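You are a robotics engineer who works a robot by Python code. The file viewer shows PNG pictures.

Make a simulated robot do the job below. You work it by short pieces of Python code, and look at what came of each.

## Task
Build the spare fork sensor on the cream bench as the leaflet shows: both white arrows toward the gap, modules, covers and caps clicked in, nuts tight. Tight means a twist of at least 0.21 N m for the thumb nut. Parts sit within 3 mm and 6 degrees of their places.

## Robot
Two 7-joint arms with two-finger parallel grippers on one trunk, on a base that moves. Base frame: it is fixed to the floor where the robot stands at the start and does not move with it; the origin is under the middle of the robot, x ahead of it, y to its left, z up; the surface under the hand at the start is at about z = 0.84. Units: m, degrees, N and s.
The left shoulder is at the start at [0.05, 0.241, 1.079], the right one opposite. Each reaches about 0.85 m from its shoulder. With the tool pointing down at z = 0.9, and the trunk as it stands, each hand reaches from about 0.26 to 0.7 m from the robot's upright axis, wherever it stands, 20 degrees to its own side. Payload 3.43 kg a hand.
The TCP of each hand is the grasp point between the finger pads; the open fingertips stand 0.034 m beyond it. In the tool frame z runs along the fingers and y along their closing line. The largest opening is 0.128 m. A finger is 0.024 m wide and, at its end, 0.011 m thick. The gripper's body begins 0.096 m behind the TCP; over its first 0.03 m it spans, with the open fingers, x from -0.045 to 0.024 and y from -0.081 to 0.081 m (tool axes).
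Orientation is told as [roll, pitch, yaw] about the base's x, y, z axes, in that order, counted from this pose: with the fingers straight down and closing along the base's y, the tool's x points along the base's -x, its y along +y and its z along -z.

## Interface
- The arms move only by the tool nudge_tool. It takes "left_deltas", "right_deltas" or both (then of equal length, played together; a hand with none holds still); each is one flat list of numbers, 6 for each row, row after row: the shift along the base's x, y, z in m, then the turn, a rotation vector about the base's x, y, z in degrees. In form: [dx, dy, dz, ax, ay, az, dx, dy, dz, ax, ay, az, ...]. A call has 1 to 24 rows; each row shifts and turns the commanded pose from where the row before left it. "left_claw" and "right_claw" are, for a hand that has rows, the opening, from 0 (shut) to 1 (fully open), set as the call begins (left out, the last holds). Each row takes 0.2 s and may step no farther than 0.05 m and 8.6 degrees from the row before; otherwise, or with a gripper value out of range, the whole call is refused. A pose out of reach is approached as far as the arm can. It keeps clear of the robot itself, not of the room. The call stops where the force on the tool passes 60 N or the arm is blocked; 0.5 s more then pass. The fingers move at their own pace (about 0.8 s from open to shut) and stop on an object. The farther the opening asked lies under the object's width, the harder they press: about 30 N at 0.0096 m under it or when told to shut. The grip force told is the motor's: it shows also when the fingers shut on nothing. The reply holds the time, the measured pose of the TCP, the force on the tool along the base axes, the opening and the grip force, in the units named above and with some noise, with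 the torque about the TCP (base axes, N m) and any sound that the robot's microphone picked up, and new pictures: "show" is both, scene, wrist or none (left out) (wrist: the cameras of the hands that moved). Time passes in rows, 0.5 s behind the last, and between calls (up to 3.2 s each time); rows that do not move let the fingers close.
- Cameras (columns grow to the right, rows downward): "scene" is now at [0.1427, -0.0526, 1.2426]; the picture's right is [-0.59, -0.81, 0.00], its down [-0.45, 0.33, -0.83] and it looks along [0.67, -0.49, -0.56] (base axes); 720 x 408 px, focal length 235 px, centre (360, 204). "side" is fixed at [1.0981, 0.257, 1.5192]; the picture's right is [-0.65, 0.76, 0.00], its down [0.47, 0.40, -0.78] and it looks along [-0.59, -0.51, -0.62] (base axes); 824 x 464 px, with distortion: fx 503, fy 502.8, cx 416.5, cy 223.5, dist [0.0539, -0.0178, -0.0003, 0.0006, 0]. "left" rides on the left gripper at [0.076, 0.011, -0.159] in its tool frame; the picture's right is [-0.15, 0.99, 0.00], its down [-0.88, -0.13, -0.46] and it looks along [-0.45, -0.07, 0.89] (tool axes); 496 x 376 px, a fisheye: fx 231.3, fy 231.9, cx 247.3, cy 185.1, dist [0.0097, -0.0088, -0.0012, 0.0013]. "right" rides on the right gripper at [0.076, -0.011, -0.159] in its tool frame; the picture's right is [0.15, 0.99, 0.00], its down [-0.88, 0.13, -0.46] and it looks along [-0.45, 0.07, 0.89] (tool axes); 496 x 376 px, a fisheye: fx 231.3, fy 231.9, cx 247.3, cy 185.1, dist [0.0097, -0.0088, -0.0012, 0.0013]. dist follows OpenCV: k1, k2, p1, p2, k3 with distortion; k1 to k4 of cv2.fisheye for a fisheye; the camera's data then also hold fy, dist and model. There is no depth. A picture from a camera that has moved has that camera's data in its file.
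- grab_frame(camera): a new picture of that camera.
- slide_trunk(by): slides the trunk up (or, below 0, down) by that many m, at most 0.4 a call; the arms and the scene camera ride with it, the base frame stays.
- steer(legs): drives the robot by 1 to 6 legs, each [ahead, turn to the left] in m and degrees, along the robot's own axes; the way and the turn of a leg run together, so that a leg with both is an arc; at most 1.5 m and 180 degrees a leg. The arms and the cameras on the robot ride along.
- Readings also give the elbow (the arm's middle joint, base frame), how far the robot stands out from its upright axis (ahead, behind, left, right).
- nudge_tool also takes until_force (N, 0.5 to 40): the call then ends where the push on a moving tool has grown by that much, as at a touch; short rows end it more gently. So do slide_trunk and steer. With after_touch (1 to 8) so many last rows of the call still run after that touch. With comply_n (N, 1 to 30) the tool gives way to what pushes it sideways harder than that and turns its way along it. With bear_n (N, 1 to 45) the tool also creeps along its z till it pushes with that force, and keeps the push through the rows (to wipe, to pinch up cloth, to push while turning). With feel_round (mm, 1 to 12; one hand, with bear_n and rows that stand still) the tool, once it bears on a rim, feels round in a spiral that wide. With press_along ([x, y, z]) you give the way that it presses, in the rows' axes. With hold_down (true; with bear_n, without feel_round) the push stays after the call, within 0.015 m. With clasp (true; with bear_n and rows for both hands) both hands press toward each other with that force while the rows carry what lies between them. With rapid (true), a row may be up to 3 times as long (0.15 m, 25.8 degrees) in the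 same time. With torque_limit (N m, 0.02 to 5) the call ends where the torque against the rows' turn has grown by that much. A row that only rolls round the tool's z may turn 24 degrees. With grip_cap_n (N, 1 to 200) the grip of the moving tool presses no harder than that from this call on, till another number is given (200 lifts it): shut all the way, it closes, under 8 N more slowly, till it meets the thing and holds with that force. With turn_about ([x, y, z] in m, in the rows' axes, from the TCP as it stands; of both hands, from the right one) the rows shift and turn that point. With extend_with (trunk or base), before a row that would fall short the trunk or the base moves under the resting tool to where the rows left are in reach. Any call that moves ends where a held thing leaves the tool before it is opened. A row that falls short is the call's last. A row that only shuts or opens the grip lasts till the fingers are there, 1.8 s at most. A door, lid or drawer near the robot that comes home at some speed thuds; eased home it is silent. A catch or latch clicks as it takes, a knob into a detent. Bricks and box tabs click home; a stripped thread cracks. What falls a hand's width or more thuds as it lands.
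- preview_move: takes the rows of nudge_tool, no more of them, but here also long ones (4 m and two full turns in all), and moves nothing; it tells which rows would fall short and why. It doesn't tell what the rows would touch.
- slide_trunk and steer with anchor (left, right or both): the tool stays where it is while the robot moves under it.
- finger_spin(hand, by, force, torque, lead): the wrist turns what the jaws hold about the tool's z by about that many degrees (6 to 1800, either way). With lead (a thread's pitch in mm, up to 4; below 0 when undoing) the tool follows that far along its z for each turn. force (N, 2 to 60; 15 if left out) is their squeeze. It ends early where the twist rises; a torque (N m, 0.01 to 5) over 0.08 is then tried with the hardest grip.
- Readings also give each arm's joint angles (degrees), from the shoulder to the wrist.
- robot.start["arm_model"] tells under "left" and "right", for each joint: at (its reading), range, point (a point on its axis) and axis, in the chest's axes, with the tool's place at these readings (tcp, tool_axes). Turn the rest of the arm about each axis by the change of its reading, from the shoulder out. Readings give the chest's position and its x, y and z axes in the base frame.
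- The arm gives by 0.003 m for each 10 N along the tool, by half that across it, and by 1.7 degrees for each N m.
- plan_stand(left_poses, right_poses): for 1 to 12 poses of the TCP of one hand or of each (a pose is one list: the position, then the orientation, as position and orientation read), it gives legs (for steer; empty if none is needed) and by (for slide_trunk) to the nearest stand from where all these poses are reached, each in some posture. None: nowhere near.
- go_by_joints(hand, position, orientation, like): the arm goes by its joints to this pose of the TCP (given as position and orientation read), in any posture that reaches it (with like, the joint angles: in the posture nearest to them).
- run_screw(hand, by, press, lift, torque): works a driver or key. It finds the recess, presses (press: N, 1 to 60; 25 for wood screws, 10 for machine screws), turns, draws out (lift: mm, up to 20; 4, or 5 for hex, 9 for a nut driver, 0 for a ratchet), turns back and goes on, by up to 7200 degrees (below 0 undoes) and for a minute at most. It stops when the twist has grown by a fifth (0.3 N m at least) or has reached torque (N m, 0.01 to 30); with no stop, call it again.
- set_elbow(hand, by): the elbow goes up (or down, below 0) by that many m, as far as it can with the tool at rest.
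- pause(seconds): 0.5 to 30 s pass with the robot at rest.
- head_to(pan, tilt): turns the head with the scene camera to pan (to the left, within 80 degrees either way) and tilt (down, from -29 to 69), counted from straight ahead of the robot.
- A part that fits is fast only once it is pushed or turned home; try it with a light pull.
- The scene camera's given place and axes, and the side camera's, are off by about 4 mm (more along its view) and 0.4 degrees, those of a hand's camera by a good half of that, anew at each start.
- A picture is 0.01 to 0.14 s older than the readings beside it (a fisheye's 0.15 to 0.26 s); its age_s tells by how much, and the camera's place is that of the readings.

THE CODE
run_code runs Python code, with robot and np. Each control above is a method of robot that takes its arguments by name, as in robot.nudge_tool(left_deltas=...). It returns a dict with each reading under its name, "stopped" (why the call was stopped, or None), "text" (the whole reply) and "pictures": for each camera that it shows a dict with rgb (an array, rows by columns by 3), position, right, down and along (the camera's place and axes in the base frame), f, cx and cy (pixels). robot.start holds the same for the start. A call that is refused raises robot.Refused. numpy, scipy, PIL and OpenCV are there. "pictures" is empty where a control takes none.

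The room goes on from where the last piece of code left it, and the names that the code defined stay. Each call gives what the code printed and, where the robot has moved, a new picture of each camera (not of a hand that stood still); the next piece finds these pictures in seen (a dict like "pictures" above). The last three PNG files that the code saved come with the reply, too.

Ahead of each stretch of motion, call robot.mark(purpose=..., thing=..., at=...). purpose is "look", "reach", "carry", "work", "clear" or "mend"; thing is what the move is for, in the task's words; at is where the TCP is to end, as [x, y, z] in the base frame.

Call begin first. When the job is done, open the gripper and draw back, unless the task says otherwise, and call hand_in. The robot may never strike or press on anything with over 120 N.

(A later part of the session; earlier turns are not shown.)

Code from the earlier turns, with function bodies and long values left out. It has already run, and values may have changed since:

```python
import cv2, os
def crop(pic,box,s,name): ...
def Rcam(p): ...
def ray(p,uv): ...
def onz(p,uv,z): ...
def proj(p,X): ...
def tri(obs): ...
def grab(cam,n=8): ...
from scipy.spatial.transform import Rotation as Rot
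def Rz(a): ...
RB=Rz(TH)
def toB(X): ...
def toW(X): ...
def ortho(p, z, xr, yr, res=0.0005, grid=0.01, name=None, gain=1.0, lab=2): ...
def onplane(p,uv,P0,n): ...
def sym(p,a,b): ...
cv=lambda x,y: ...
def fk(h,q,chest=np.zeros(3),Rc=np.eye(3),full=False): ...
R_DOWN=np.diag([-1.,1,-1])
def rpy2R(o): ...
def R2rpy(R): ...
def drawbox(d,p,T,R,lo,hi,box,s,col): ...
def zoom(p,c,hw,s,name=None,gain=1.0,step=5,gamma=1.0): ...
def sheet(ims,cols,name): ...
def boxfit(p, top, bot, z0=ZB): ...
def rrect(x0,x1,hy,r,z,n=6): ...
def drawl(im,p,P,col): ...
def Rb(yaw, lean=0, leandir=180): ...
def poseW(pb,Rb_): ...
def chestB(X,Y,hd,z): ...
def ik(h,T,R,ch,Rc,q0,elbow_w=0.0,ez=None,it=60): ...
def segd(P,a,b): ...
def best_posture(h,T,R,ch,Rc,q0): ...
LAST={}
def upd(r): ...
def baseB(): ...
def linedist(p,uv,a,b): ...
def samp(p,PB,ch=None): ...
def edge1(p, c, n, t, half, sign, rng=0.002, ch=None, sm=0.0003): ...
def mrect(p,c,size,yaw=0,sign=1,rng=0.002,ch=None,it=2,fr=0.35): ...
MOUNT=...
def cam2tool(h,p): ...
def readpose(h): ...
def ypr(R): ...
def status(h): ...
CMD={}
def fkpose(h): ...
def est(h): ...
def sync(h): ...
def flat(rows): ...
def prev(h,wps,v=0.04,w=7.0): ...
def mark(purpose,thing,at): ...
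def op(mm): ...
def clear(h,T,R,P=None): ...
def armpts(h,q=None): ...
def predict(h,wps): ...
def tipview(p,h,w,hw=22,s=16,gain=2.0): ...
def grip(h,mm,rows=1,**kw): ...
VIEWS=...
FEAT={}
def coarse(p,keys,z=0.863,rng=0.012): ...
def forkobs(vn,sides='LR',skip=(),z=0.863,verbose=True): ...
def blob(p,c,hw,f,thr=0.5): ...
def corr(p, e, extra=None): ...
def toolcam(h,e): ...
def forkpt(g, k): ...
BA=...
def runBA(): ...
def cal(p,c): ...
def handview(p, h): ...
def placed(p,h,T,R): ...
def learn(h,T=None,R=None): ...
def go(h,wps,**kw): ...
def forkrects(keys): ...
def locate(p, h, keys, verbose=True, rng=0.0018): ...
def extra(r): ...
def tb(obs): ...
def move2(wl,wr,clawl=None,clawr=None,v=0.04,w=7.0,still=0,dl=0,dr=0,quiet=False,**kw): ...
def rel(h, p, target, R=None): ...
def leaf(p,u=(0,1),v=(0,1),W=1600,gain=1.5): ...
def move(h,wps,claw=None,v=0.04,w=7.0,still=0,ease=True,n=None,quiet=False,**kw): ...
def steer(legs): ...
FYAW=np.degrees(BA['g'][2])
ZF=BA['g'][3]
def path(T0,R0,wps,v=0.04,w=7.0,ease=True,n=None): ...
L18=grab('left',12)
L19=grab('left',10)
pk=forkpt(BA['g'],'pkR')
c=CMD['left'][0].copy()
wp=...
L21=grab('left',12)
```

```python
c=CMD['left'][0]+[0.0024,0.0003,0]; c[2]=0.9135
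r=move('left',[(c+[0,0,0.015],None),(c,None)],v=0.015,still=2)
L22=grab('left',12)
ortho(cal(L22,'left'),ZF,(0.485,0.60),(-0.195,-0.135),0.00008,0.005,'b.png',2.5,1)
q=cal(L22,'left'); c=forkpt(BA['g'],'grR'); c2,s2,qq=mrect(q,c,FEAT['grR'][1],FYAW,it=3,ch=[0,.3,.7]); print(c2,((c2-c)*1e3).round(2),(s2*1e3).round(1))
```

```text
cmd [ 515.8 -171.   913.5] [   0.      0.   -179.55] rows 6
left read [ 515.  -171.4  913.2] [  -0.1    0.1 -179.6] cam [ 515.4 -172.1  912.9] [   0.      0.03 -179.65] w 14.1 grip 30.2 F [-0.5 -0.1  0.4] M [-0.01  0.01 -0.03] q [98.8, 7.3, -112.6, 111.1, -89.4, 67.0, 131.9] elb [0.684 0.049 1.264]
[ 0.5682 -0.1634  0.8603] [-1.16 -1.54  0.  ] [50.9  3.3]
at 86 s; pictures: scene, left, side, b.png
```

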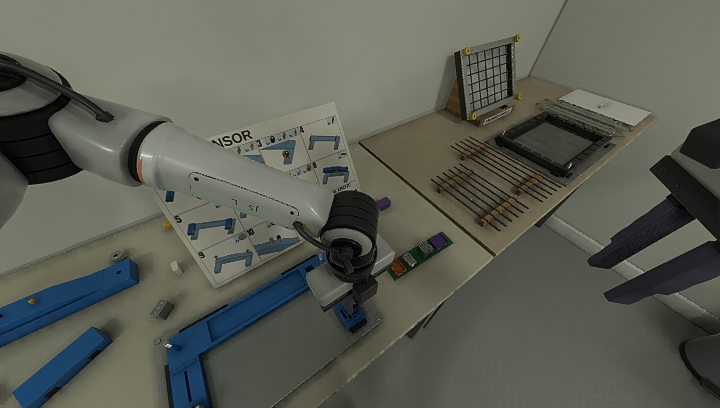

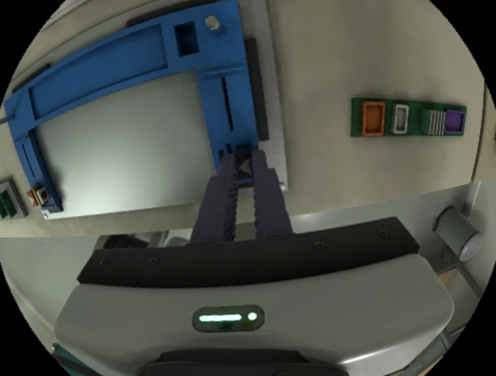

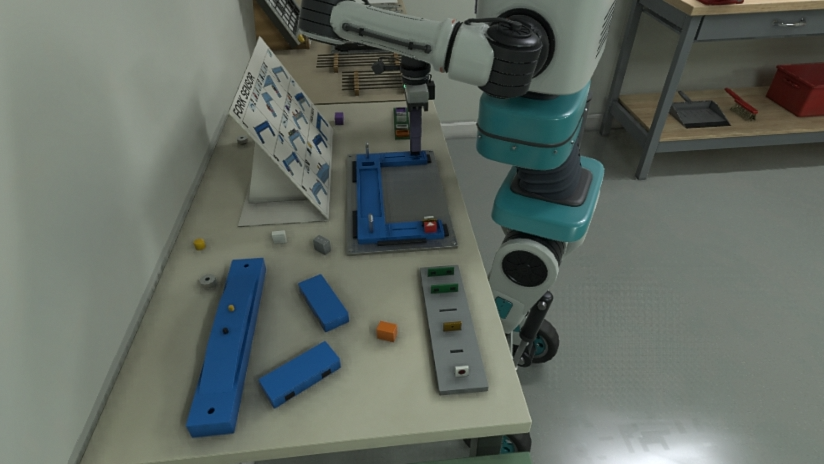

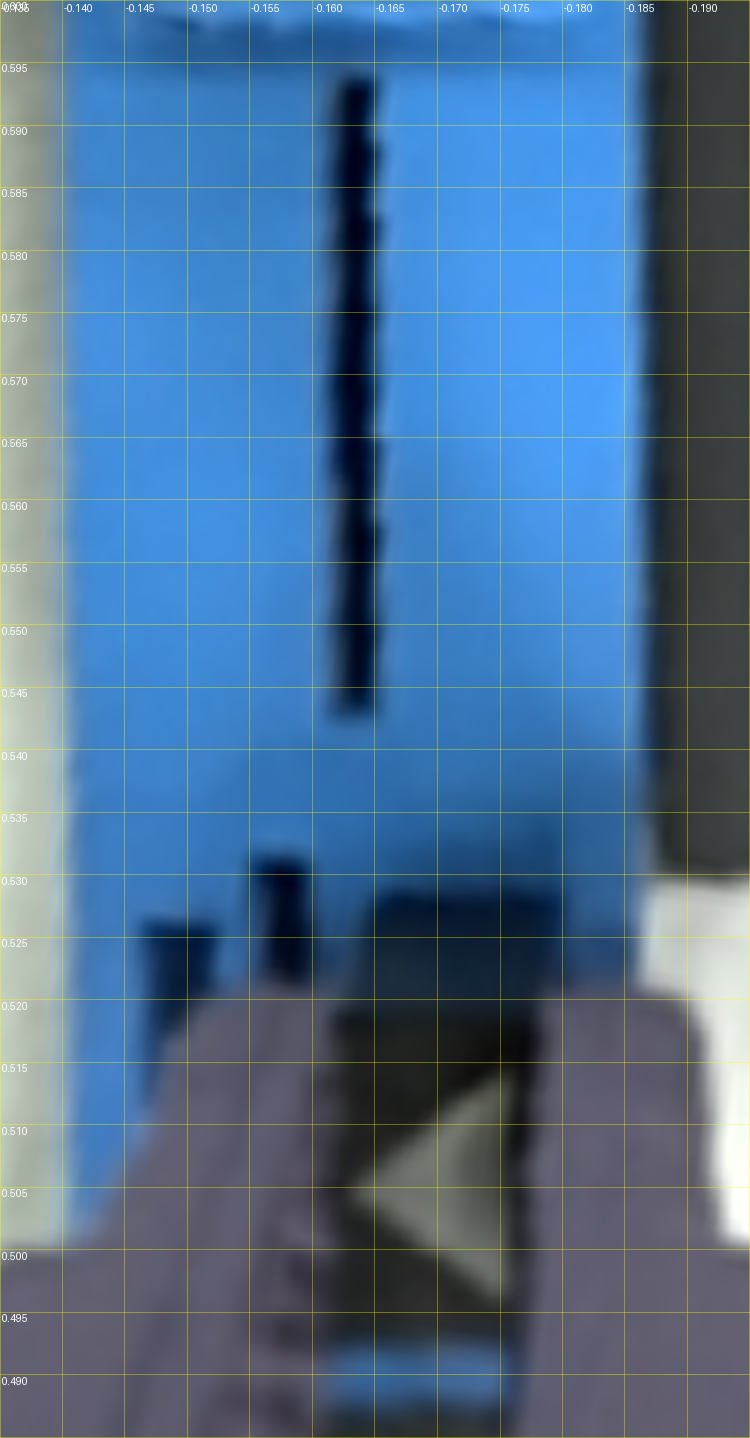

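```python
mark('work','black module',pk+[0,0,0.04])
c=CMD['left'][0]+[-0.0003,-0.0002,0]
r=move('left',[(c+[0,0,-0.018],None)],v=0.002,ease=False,until_force=5)
```

```text
["stopped in row 9 (left hand): the force on the tool changed by as much as was asked; the commanded pose now lies on the row's line, as far along as the tool got"]
cmd [ 515.6 -171.1  901.1] [   0.      0.   -179.55] rows 10
left read [ 515.4 -170.3  901.4] [  -0.1    0.1 -179.6] cam [ 516.1 -170.8  900.7] [   0.01    0.04 -179.66] w 14.1 grip 29.9 F [0.1 0.4 1. ] M [0.02 0.05 0.01] q [97.5, 6.9, -113.7, 110.4, -90.9, 66.1, 132.1] elb [0.684 0.047 1.258]
at 88 s; pictures: scene, left, side
```

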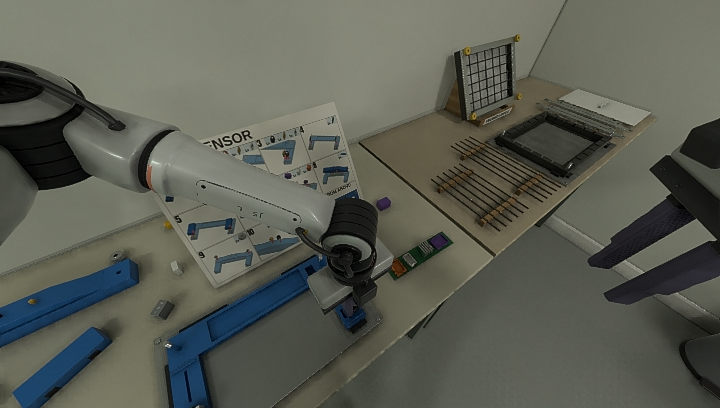

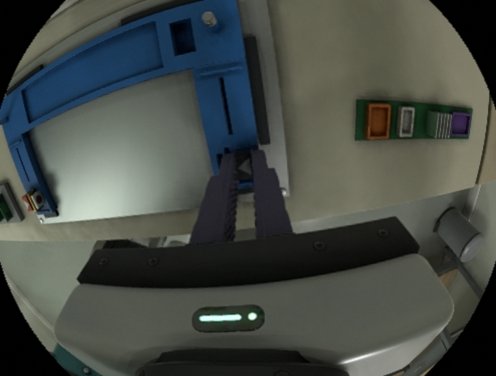

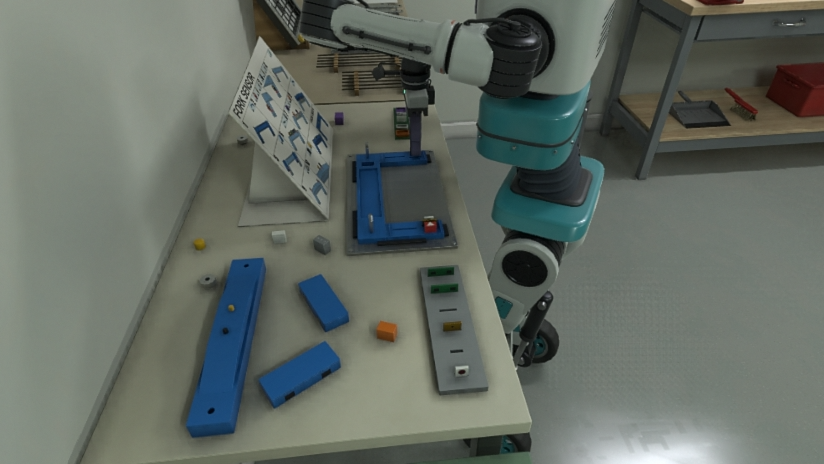

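```python
c=CMD['left'][0].copy()
r=move('left',[(c+[0,0,-0.005],None)],v=0.002,ease=False,still=1)
mark('clear','black module',pk+[0,0,0.11])
r=move('left',[(c+[0,0,-0.0003],None)],claw=op(26),still=2,quiet=True)
r=move('left',[(c+[0,0,0.03],None),(c+[0.01,0.04,0.075],Rb(150))],still=1,claw=op(26))
def at_stand(st,wps):
    b=baseB(); Rr=Rz(np.radians(b[2]-st[2])); out=[]
    for T,R in wps:
        T=np.array(T,float); out.append((Rr@(T-[st[0],st[1],0])+[b[0],b[1],0],None if R is None else Rr@R))
    return out
def prev2(h,wps):
    T,R=CMD[h]; rows=[]
    for a,b in wps:
        b=R if b is None else b; rows.append(np.r_[toW(np.array(a)-T),toW(Rot.from_matrix(b@R.T).as_rotvec(degrees=True))]); T,R=np.array(a),b
    print(robot.preview_move(**{h+'_deltas':flat(rows)})['text'])
st=(0.19,0.015,-9.5)
prev2('left',at_stand(st,[([0.52,0.2,0.96],Rb(100)),([0.508,0.396,0.893],Rb(90)),([0.52,0.2,0.96],Rb(90)),([0.517,-0.156,0.9],Rb(90)),([0.52,0.2,0.96],Rb(90)),([0.508,0.49,0.893],Rb(90)),([0.509,0.264,0.893],Rb(90)),([0.509,0.264,0.893],Rb(0)),([0.569,-0.162,0.9],Rb(0)),([0.567,0.13,0.9],Rb(0))]))
prev2('left',at_stand(st,[([0.6,0.2,0.96],Rb(100)),([0.755,0.46,0.885],Rb(32)),([0.545,0.13,0.9],Rb(0)),([0.725,0.315,0.885],Rb(115)),([0.545,-0.16,0.9],Rb(0)),([0.733,0.157,0.89],Rb(50)),([0.637,-0.135,0.9],Rb(90)),([0.823,0.12,0.89],Rb(90))]))
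```

```text
cmd [ 515.6 -171.1  896.1] [   0.      0.   -179.55] rows 4
left read [ 515.4 -170.4  901.3] [  -0.1    0.2 -179.6] cam [ 516.1 -170.9  900.6] [   0.02    0.1  -179.64] w 14.1 grip 30.3 F [ 0.8  2.4 12.7] M [0.09 0.02 0.01] q [97.3, 6.9, -113.7, 110.2, -91.0, 66.2, 132.1] elb [0.682 0.046 1.259]
cmd [ 525.6 -131.1  976.1] [  0.   0. 150.] rows 8
left read [ 524.9 -132.1  974.8] [ -0.2   0.3 149.8] cam [ 525.1 -130.6  975.4] [ -0.09   0.2  149.78] w 26.0 grip 0.0 F [ 0.6 -0.3 -0.2] M [-0.   -0.03  0.02] q [104.6, 17.0, -106.0, 120.9, -83.8, 73.1, 100.6] elb [0.695 0.099 1.296]
every row is in reach
every row is in reach
at 91 s; pictures: scene, left, side
```

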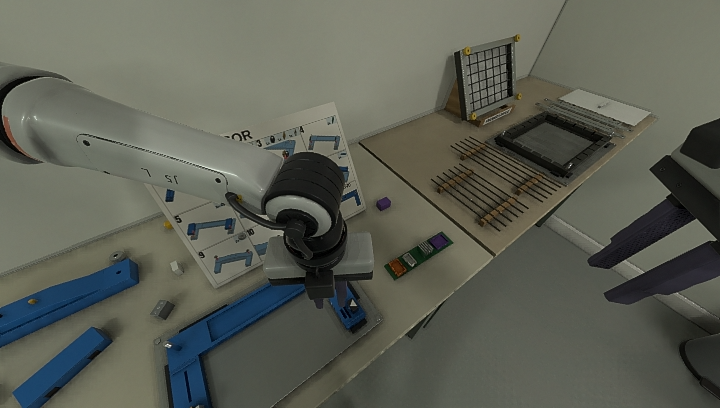

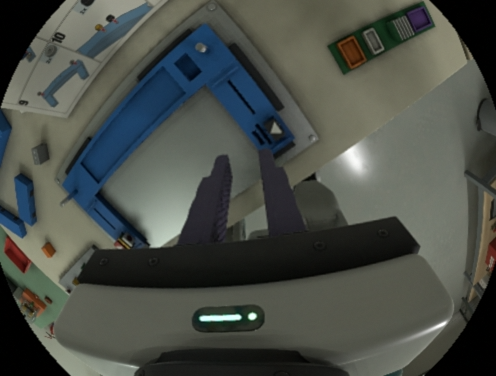

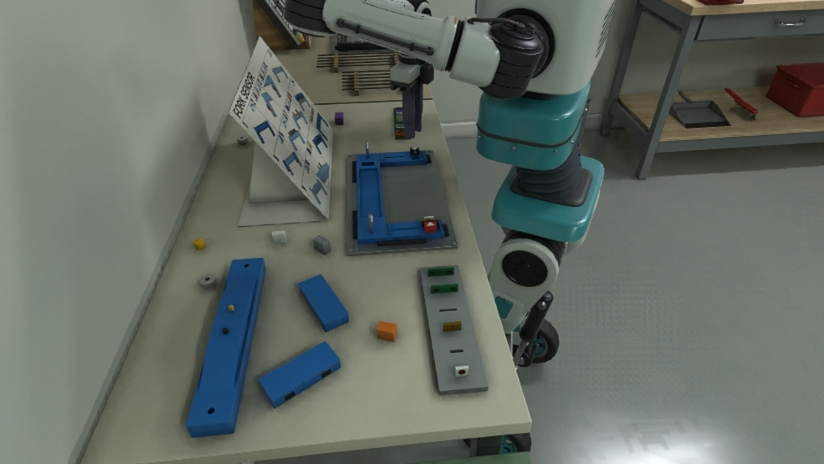

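```python
L23=grab('left',10); VIEWS['L23']=(L23,'left',3); forkobs('L23','R',skip=('pkR','brR'),z=ZF)
mark('reach','brass plate',[0.508,0.396,0.8935])
r=steer([[-0.055,20]])
r=move('left',[([0.53,0.2,0.985],Rb(120)),([0.51,0.37,0.955],Rb(94)),([0.5078,0.396,0.925],Rb(90+FYAW))],v=0.045,w=8,claw=op(42),still=2)
L24=grab('left',12); ortho(cal(L24,'left'),0.8685,(0.48,0.54),(0.36,0.44),0.00008,0.005,'a.png',1.6,2)
```

```text
L23 R no match 0.54575527
None [ 0.1953  0.0172 -9.7   ] []
cmd [507.8 396.  925. ] [ 0.    0.   90.45] rows 14
left read [506.2 393.9 925.1] [ 0.1  0.2 90.6] cam [506.4 394.2 924.2] [ 0.14  0.03 90.66] w 41.9 grip 0.0 F [0.1 0.1 0.4] M [0.01 0.01 0.03] q [109.1, 109.8, -120.8, 133.3, -103.2, 85.2, -53.8] elb [0.251 0.553 1.19 ]
at 96 s; pictures: scene, right, left, side, a.png
```

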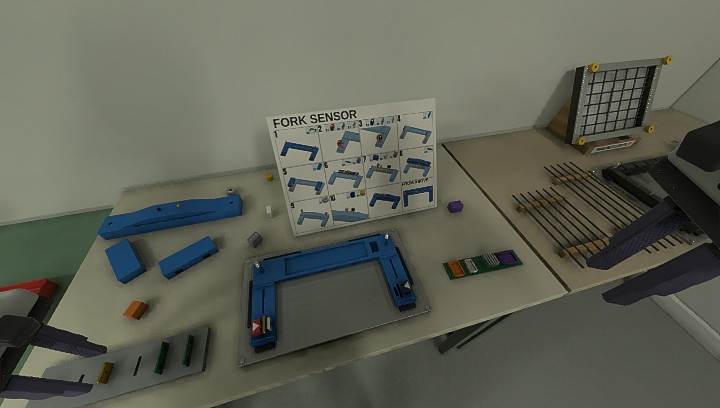

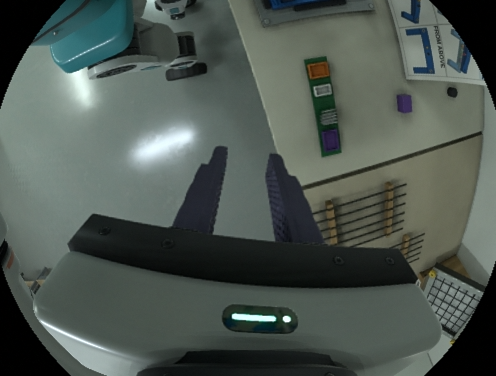

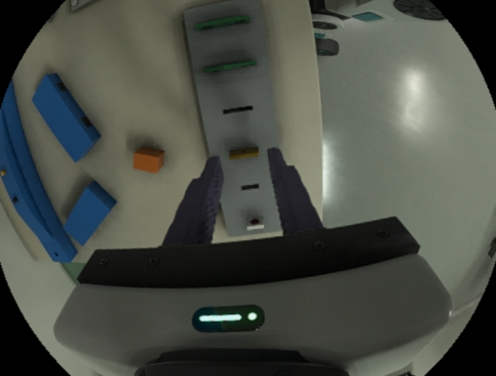

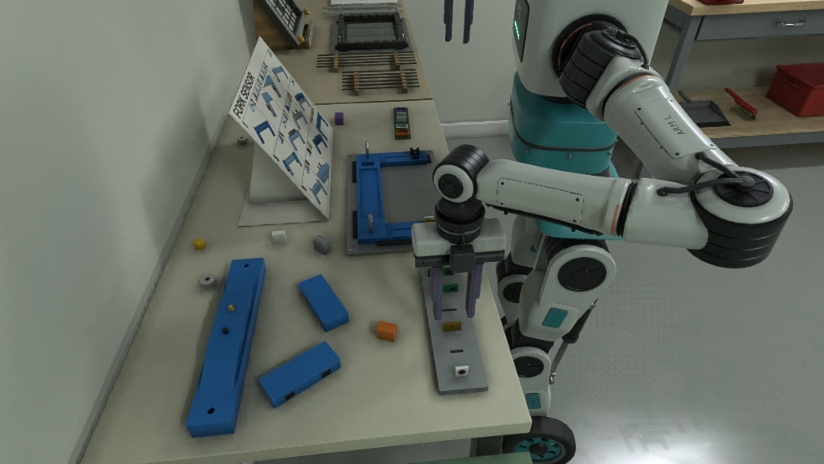

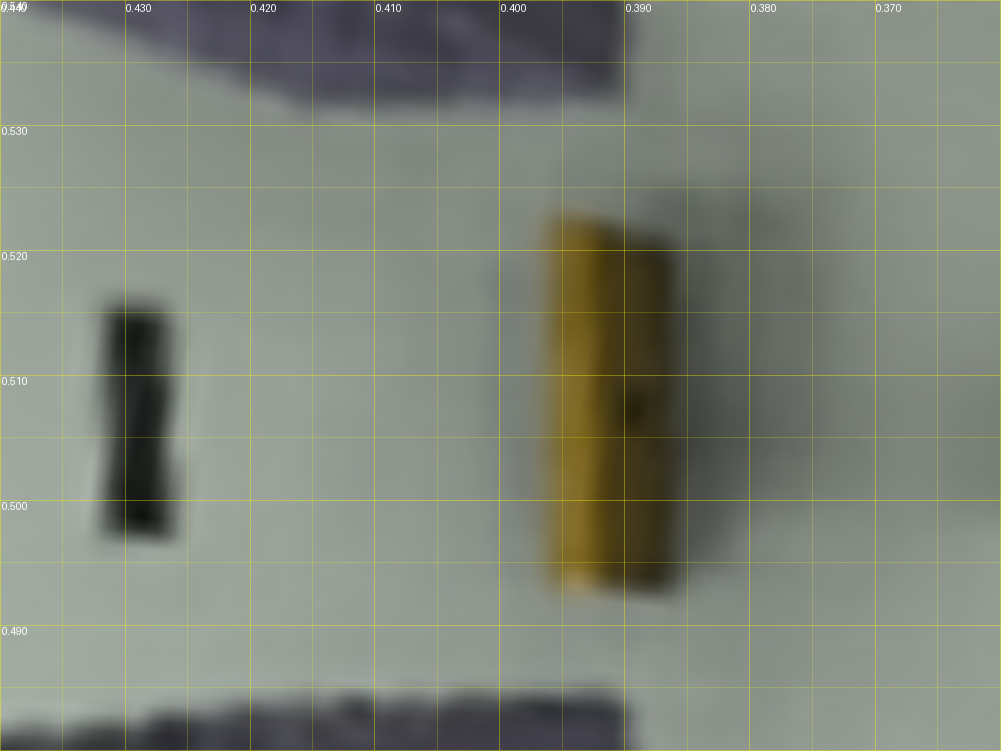

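```python
R15=grab('right',10); C7=grab('scene',10)
def blend(h,p,target,k=0.5):
    return k*rel(h,p,target)+(1-k)*np.array(target)
c=blend('left',L24,[0.5081,0.3942,0.8935])
r=move('left',[(c+[0,0,0.015],None),(c,None)],v=0.015,still=1,claw=op(40))
L25=grab('left',10)
sheet([ortho(handview(L25,'left'),z,(-0.02,0.02),(-0.03,0.03),0.00008,0.005,None,1.8,1) for z in(-0.025,)],1,'a.png')
```

```text
cmd [508.8 395.1 893.9] [ 0.    0.   90.45] rows 5
left read [508.1 393.7 893.1] [ 0.2  0.1 90.6] cam [507.3 392.6 894.1] [ 0.23  0.02 90.58] w 39.9 grip 0.1 F [-0.6 -0.5 -0.2] M [0.   0.01 0.03] q [106.2, 107.4, -125.6, 131.1, -106.9, 78.4, -52.8] elb [0.263 0.553 1.198]
at 98 s; pictures: scene, left, side, a.png
```

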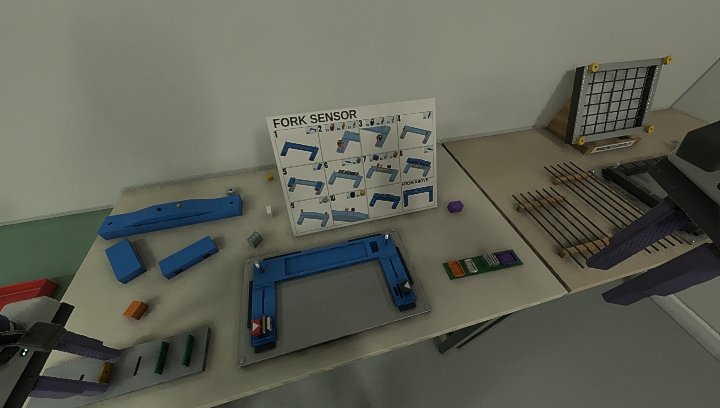

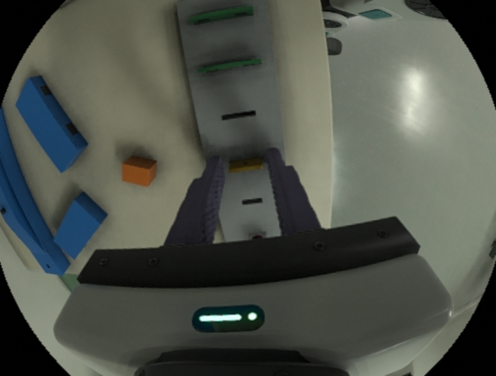

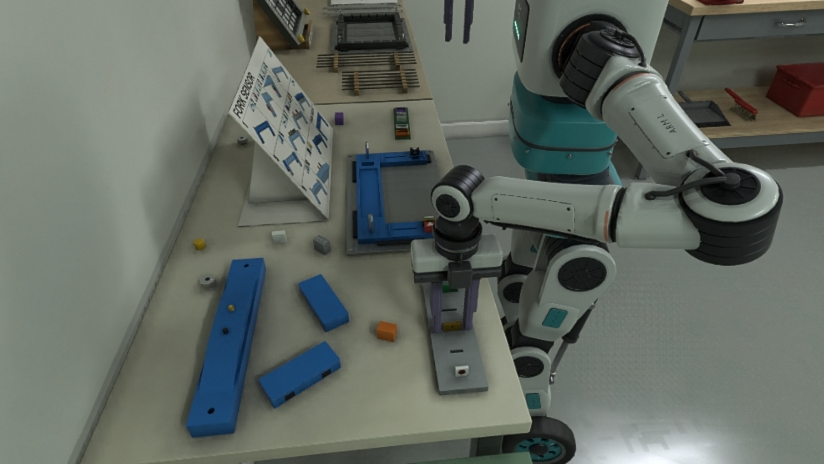

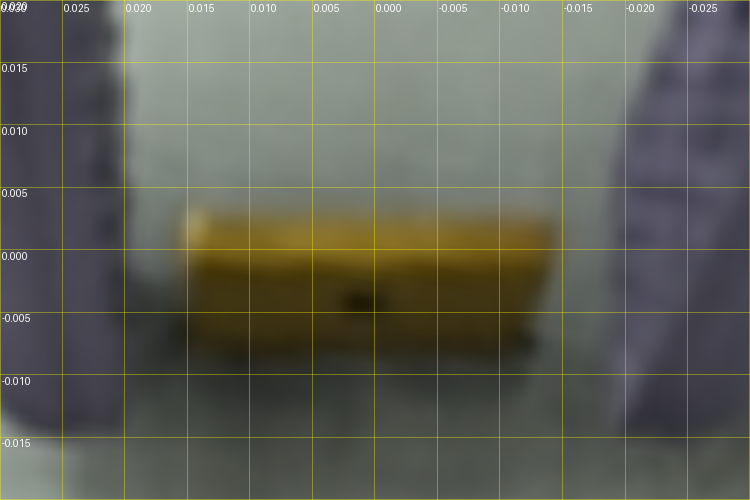

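```python
r=grip('left',0); c=CMD['left'][0].copy()
br=forkpt(BA['g'],'brR'); mark('carry','brass plate',br+[0,0,0.042])
r=move('left',[(c+[0,0,0.015],None)],v=0.008,ease=False,quiet=True); print(r['stopped'],toB(LAST['left_wrist_force']))
r=move('left',[(c+[0,-0.002,0.04],None),([0.52,0.28,0.97],None),([0.525,0.0,0.975],None),(br+[0,0.015,0.095],None),(br+[0,-0.001,0.078],None)],v=0.045,still=2)
L26=grab('left',12)
sheet([ortho(handview(L26,'left'),z,(-0.03,0.02),(-0.03,0.03),0.00008,0.005,None,1.8,1) for z in(-0.025,-0.051)],2,'a.png')
ortho(cal(L26,'left'),ZF,(0.48,0.60),(-0.2,-0.12),0.0001,0.005,'b.png',2.0,2)
```

```text
left read [507.9 393.8 893. ] [ 0.2  0.1 90.6] cam [507.1 392.6 894. ] [ 0.25  0.03 90.59] w 28.8 grip 30.0 F [-0.4  0.1 -0.4] M [0.   0.03 0.01] q [106.2, 107.5, -125.6, 131.1, -106.9, 78.4, -52.8] elb [0.263 0.553 1.198]
None [ 0.3517 -0.0793 -1.2   ]
cmd [ 517.3 -157.3  938.3] [ 0.    0.   90.45] rows 18
left read [ 515.9 -155.8  939.1] [ 0.2  0.1 90.6] cam [ 517.2 -155.7  937.8] [ 0.14  0.01 90.62] w 28.8 grip 30.4 F [ 0.7 -0.6 -0.1] M [-0.02  0.01  0.02] q [96.1, -8.5, -104.5, 87.7, -83.0, 74.8, 14.8] elb [0.57  0.129 1.252]
at 104 s; pictures: scene, left, side, a.png, b.png
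```

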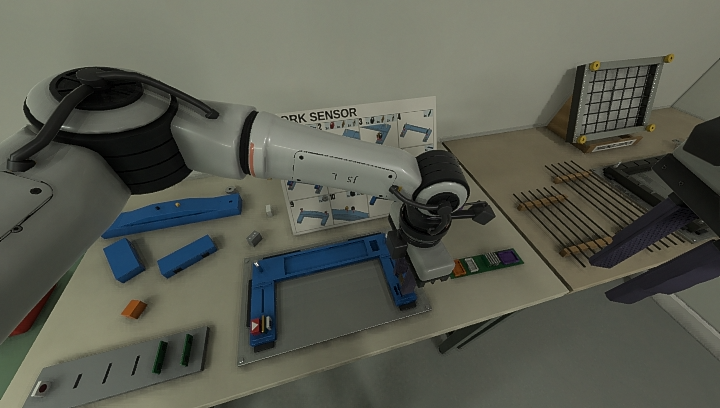

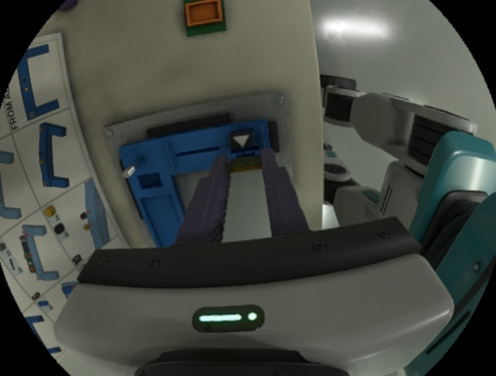

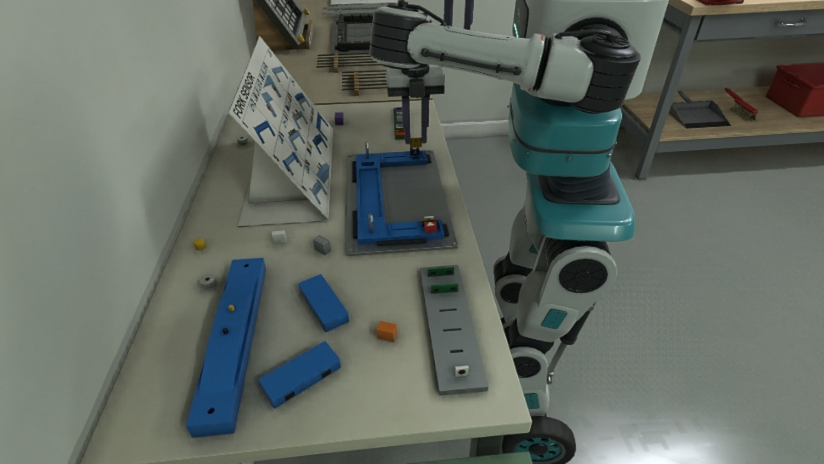

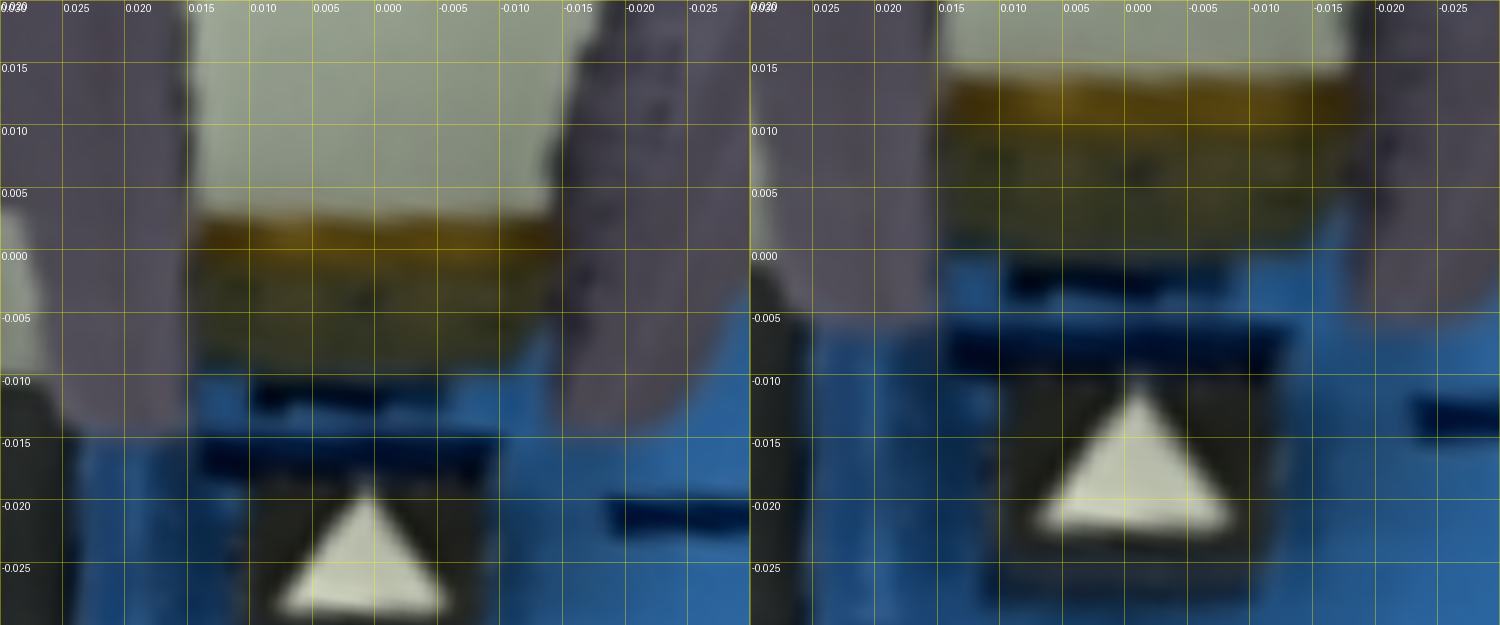

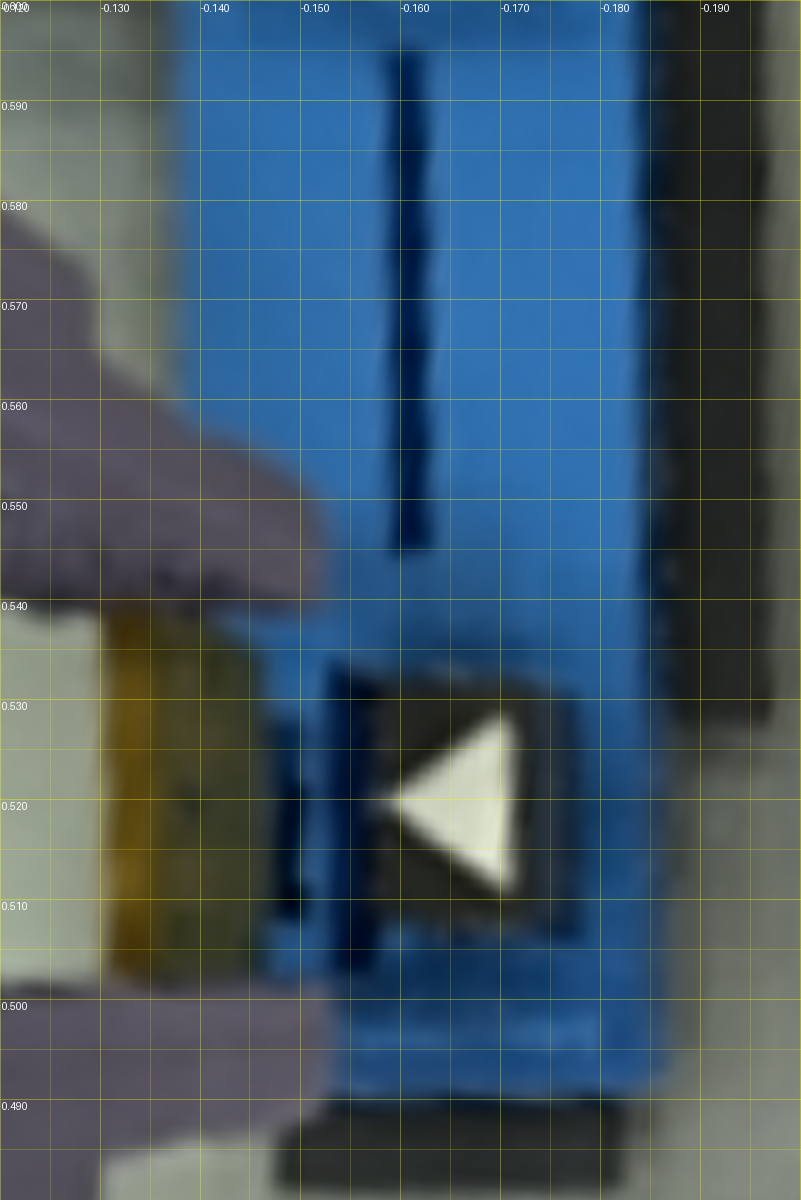

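```python
def forkerr(p,h,keys):
    q=cal(p,h); d=[]
    for k in keys:
        c=forkpt(BA['g'],k); o=coarse1(q,c,FEAT[k][1]); c2,s2,qq=mrect(q,c+o,FEAT[k][1],FYAW,it=3,ch=[0,.3,.7]); d.append(c2-c); print(k,'seen-model',((c2-c)*1e3).round(2),(s2*1e3).round(1),round(qq,1))
    return np.mean(d,0)
def coarse1(q,c,sz,rng=0.004,res=0.0003):
    xs=np.arange(-sz[0]/2-.003,sz[0]/2+.003,res);ys=np.arange(-sz[1]/2-.003,sz[1]/2+.003,res);XX,YY=np.meshgrid(xs,ys,indexing='ij')
    t=1.-((abs(XX)<sz[0]/2)&(abs(YY)<sz[1]/2)); n=int(rng/res)
    X2,Y2=np.meshgrid(xs[0]+np.arange(-n,len(xs)+n)*res,ys[0]+np.arange(-n,len(ys)+n)*res,indexing='ij')
    G=samp(q,c+np.stack([X2,Y2,0*X2],-1),[0,0,1.]); m=cv2.matchTemplate(G.astype(np.float32),t.astype(np.float32),cv2.TM_CCOEFF_NORMED); i=np.unravel_index(m.argmax(),m.shape)
    return np.r_[(np.array(i)-n)*res,0]
def miss(p,h,target,inhand,err):
    T,R=cam2tool(h,p); P=T+R@R_DOWN@np.array(inhand); d=np.array(target)+err-P; print('to go',(d*1e3).round(2)); return d
e=forkerr(L26,'left',['grR']); d=miss(L26,'left',br,[0.0008,0.0003,-0.051],e)
c=CMD['left'][0]+[0.001,0.0003,0]; c[2]=0.9145
r=move('left',[(c+[0,0,0.010],None),(c,None)],v=0.012,still=2)
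L27=grab('left',12)
e=forkerr(L27,'left',['grR']); d=miss(L27,'left',br,[0.0008,0.0003,-0.051],e)
ortho(cal(L27,'left'),ZF,(0.485,0.60),(-0.19,-0.13),0.00008,0.005,'b.png',2.5,1)
```

```text
grR seen-model [0.51 0.95 0.  ] [50.1  3.8] 8.8
to go [  1.03  -0.39 -26.48]
cmd [ 518.3 -157.   914.5] [ 0.    0.   90.45] rows 5
left read [ 516.4 -155.1  913.5] [ 0.2  0.1 90.6] cam [ 515.7 -154.6  915.5] [ 0.2  -0.03 90.59] w 28.8 grip 29.7 F [ 0.3 -0.  -0.9] M [ 0.01 -0.   -0.01] q [93.7, -8.9, -106.9, 86.9, -85.1, 72.7, 14.9] elb [0.569 0.128 1.238]
grR seen-model [-1.41  0.92  0.  ] [50.7  3.9] 5.8
to go [ 0.68 -1.58 -4.22]
at 105 s; pictures: scene, left, side, b.png
```

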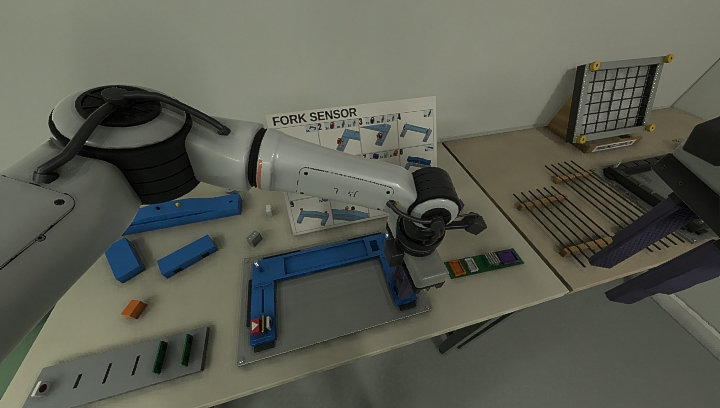

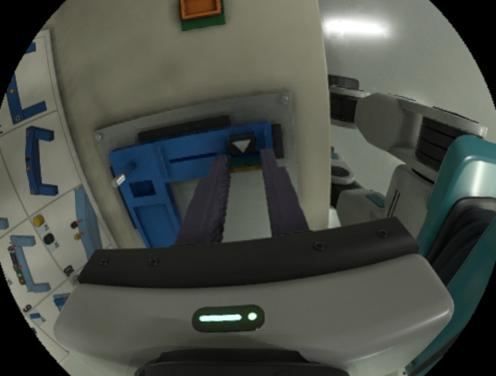

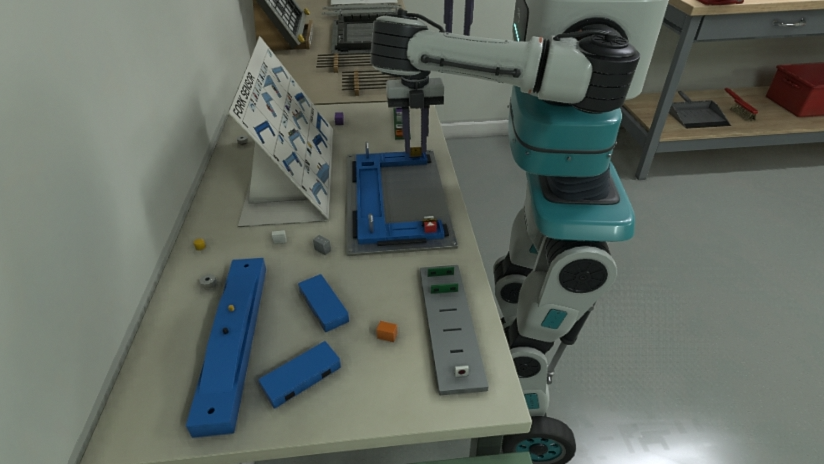

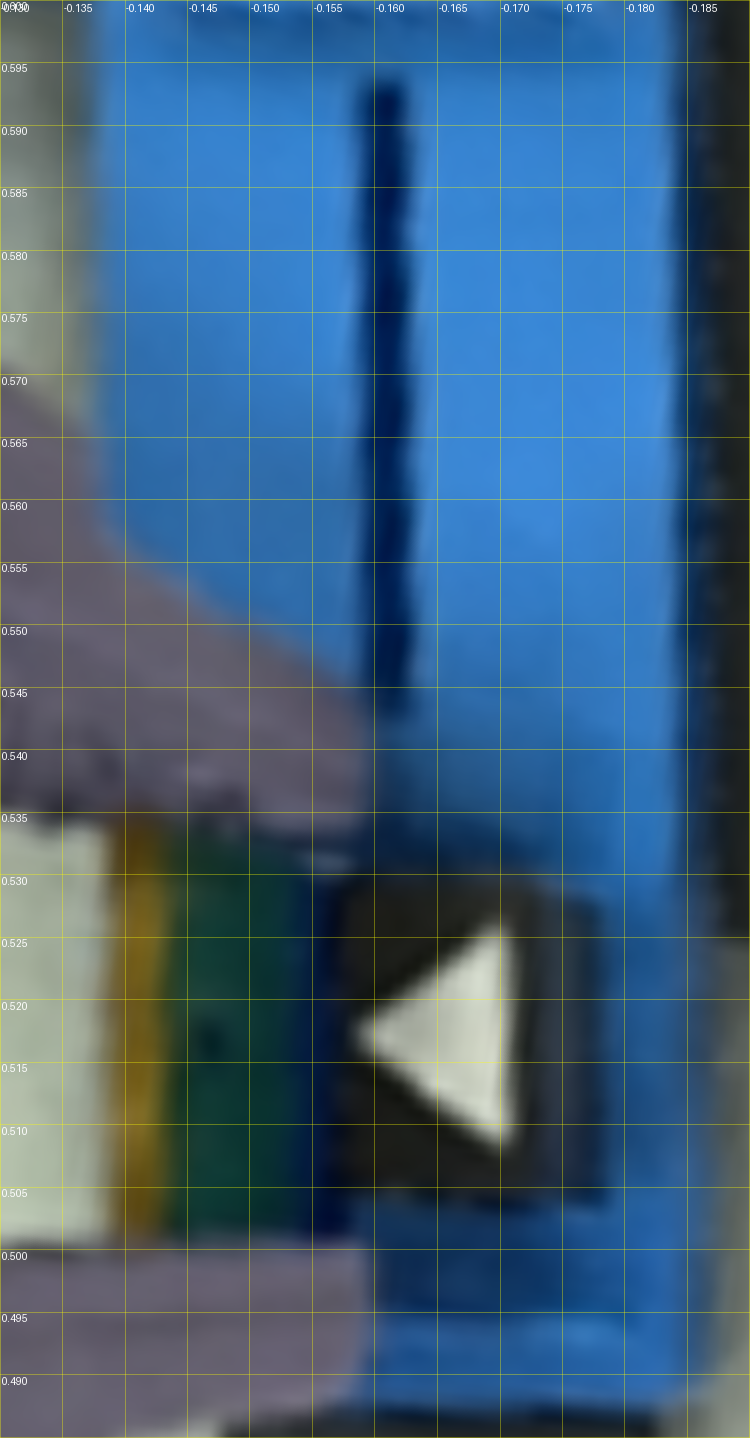

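```python
def shot(h,n=10):
    # hand picture, posed by the mean of the two independent pose readings
    p=grab(h,n); T,R=est(h); q=dict(p); M=RB@R
    q['position']=toW(T)+M@MOUNT[h][0]; q['right'],q['down'],q['along']=MOUNT[h][1]@M.T
    return q
mark('work','brass plate',br+[0,0,0.041])
c=CMD['left'][0]+[0.0007,-0.0018,-0.001]
r=move('left',[(c,None)],still=1)
L28=shot('left'); e=forkerr(L28,'left',['grR']); d=miss(L28,'left',br,[0.0008,0.0003,-0.051],e)
if np.abs(d[:2]).max()<0.0011:
    r=move('left',[(c+[d[0]*.5,d[1]*.5,-0.018],None)],v=0.002,ease=False,until_force=4)
```

```text
cmd [ 519.  -158.8  913.5] [ 0.    0.   90.45] rows 2
left read [ 517.7 -156.7  912.9] [ 0.1  0.  90.5] cam [ 517.9 -155.9  913.4] [ 0.2  -0.06 90.64] w 28.8 grip 30.2 F [-0.6  0.  -1.4] M [0.01 0.01 0.  ] q [93.5, -9.2, -106.9, 86.2, -85.0, 72.8, 14.4] elb [0.566 0.128 1.237]
grR seen-model [ 0.01 -0.85  0.  ] [50.4  3.8] 5.3
to go [-0.09 -1.67 -1.9 ]
at 105 s; pictures: scene, side
```

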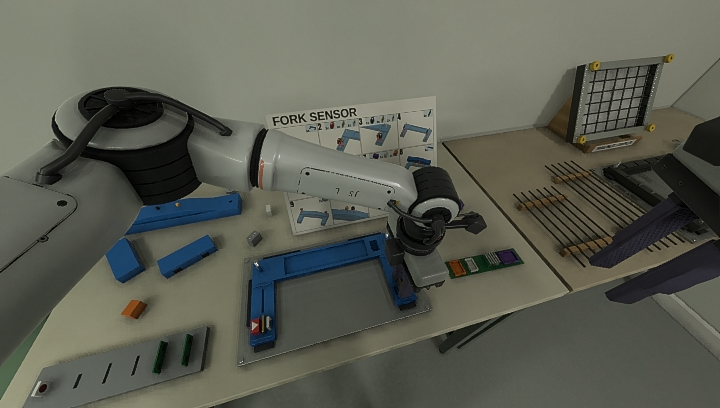

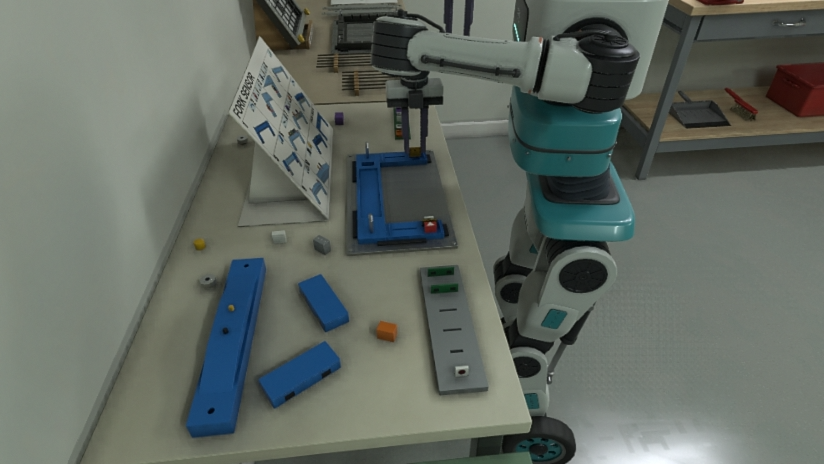

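```python
status('left')
L29=shot('left'); e=forkerr(L29,'left',['grR']); d=miss(L29,'left',br,[0.0008,0.0003,-0.051],e)
print(L27['age_s'],L28['age_s'],L29['age_s'])
sheet([zoom(p,(225,155),(50,25),14,gain=2.5) for p in(L27,L29)],1,'a.png')
```

```text
left read [ 517.7 -156.7  912.9] [ 0.1  0.  90.5] cam [ 517.9 -155.9  913.4] [ 0.2  -0.06 90.64] w 28.8 grip 30.2 F [-0.6  0.  -1.4] M [0.01 0.01 0.  ] q [93.5, -9.2, -106.9, 86.2, -85.0, 72.8, 14.4] elb [0.566 0.128 1.237]
grR seen-model [-0.02 -0.84  0.  ] [50.5  3.8] 5.1
to go [-0.12 -1.67 -1.9 ]
0.216 0.218 0.218
at 105 s; pictures: a.png
```

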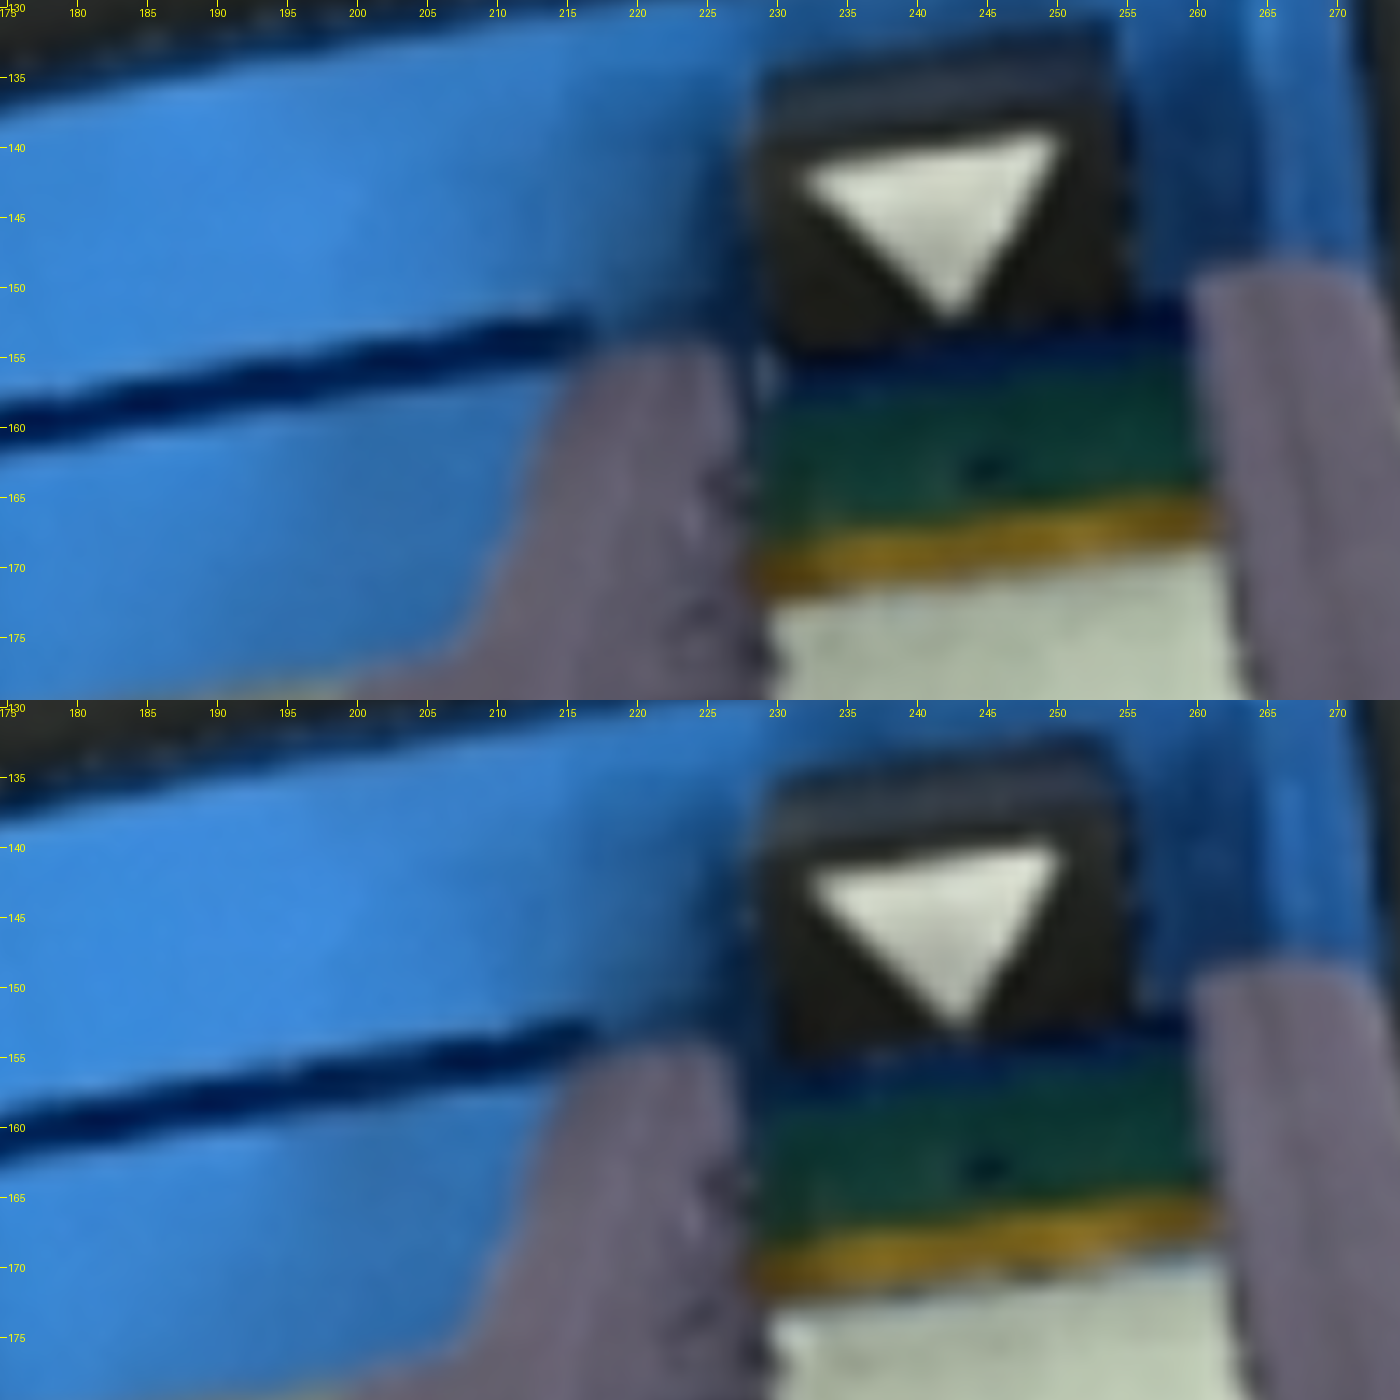

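```python
c=CMD['left'][0]+[0,-0.0014,0]
r=move('left',[(c,None)],quiet=True)
r=move('left',[(c+[0,0,-0.017],None)],v=0.002,ease=False,until_force=4)
L30=shot('left'); e=forkerr(L30,'left',['grR']); d=miss(L30,'left',br,[0.0008,0.0003,-0.051],e)
zoom(L30,(235,155),(50,25),14,'a.png',gain=2.5)
```

```text
["stopped in row 4 (left hand): the force on the tool changed by as much as was asked; the commanded pose now lies on the row's line, as far along as the tool got"]
cmd [ 519.  -160.2  911.5] [ 0.    0.   90.45] rows 9
left read [ 518.7 -159.5  910.7] [ 0.2  0.  90.5] cam [ 518.3 -160.4  912.3] [ 0.18  0.01 90.52] w 28.8 grip 29.9 F [0.2 1.1 0.7] M [0.02 0.01 0.  ] q [93.2, -9.6, -107.1, 85.5, -85.2, 72.7, 14.3] elb [0.567 0.126 1.235]
grR seen-model [ 5.58 -0.91  0.  ] [51.5  3.8] 4.5
to go [ 4.85  1.96 -0.2 ]
at 107 s; pictures: scene, side, a.png
```

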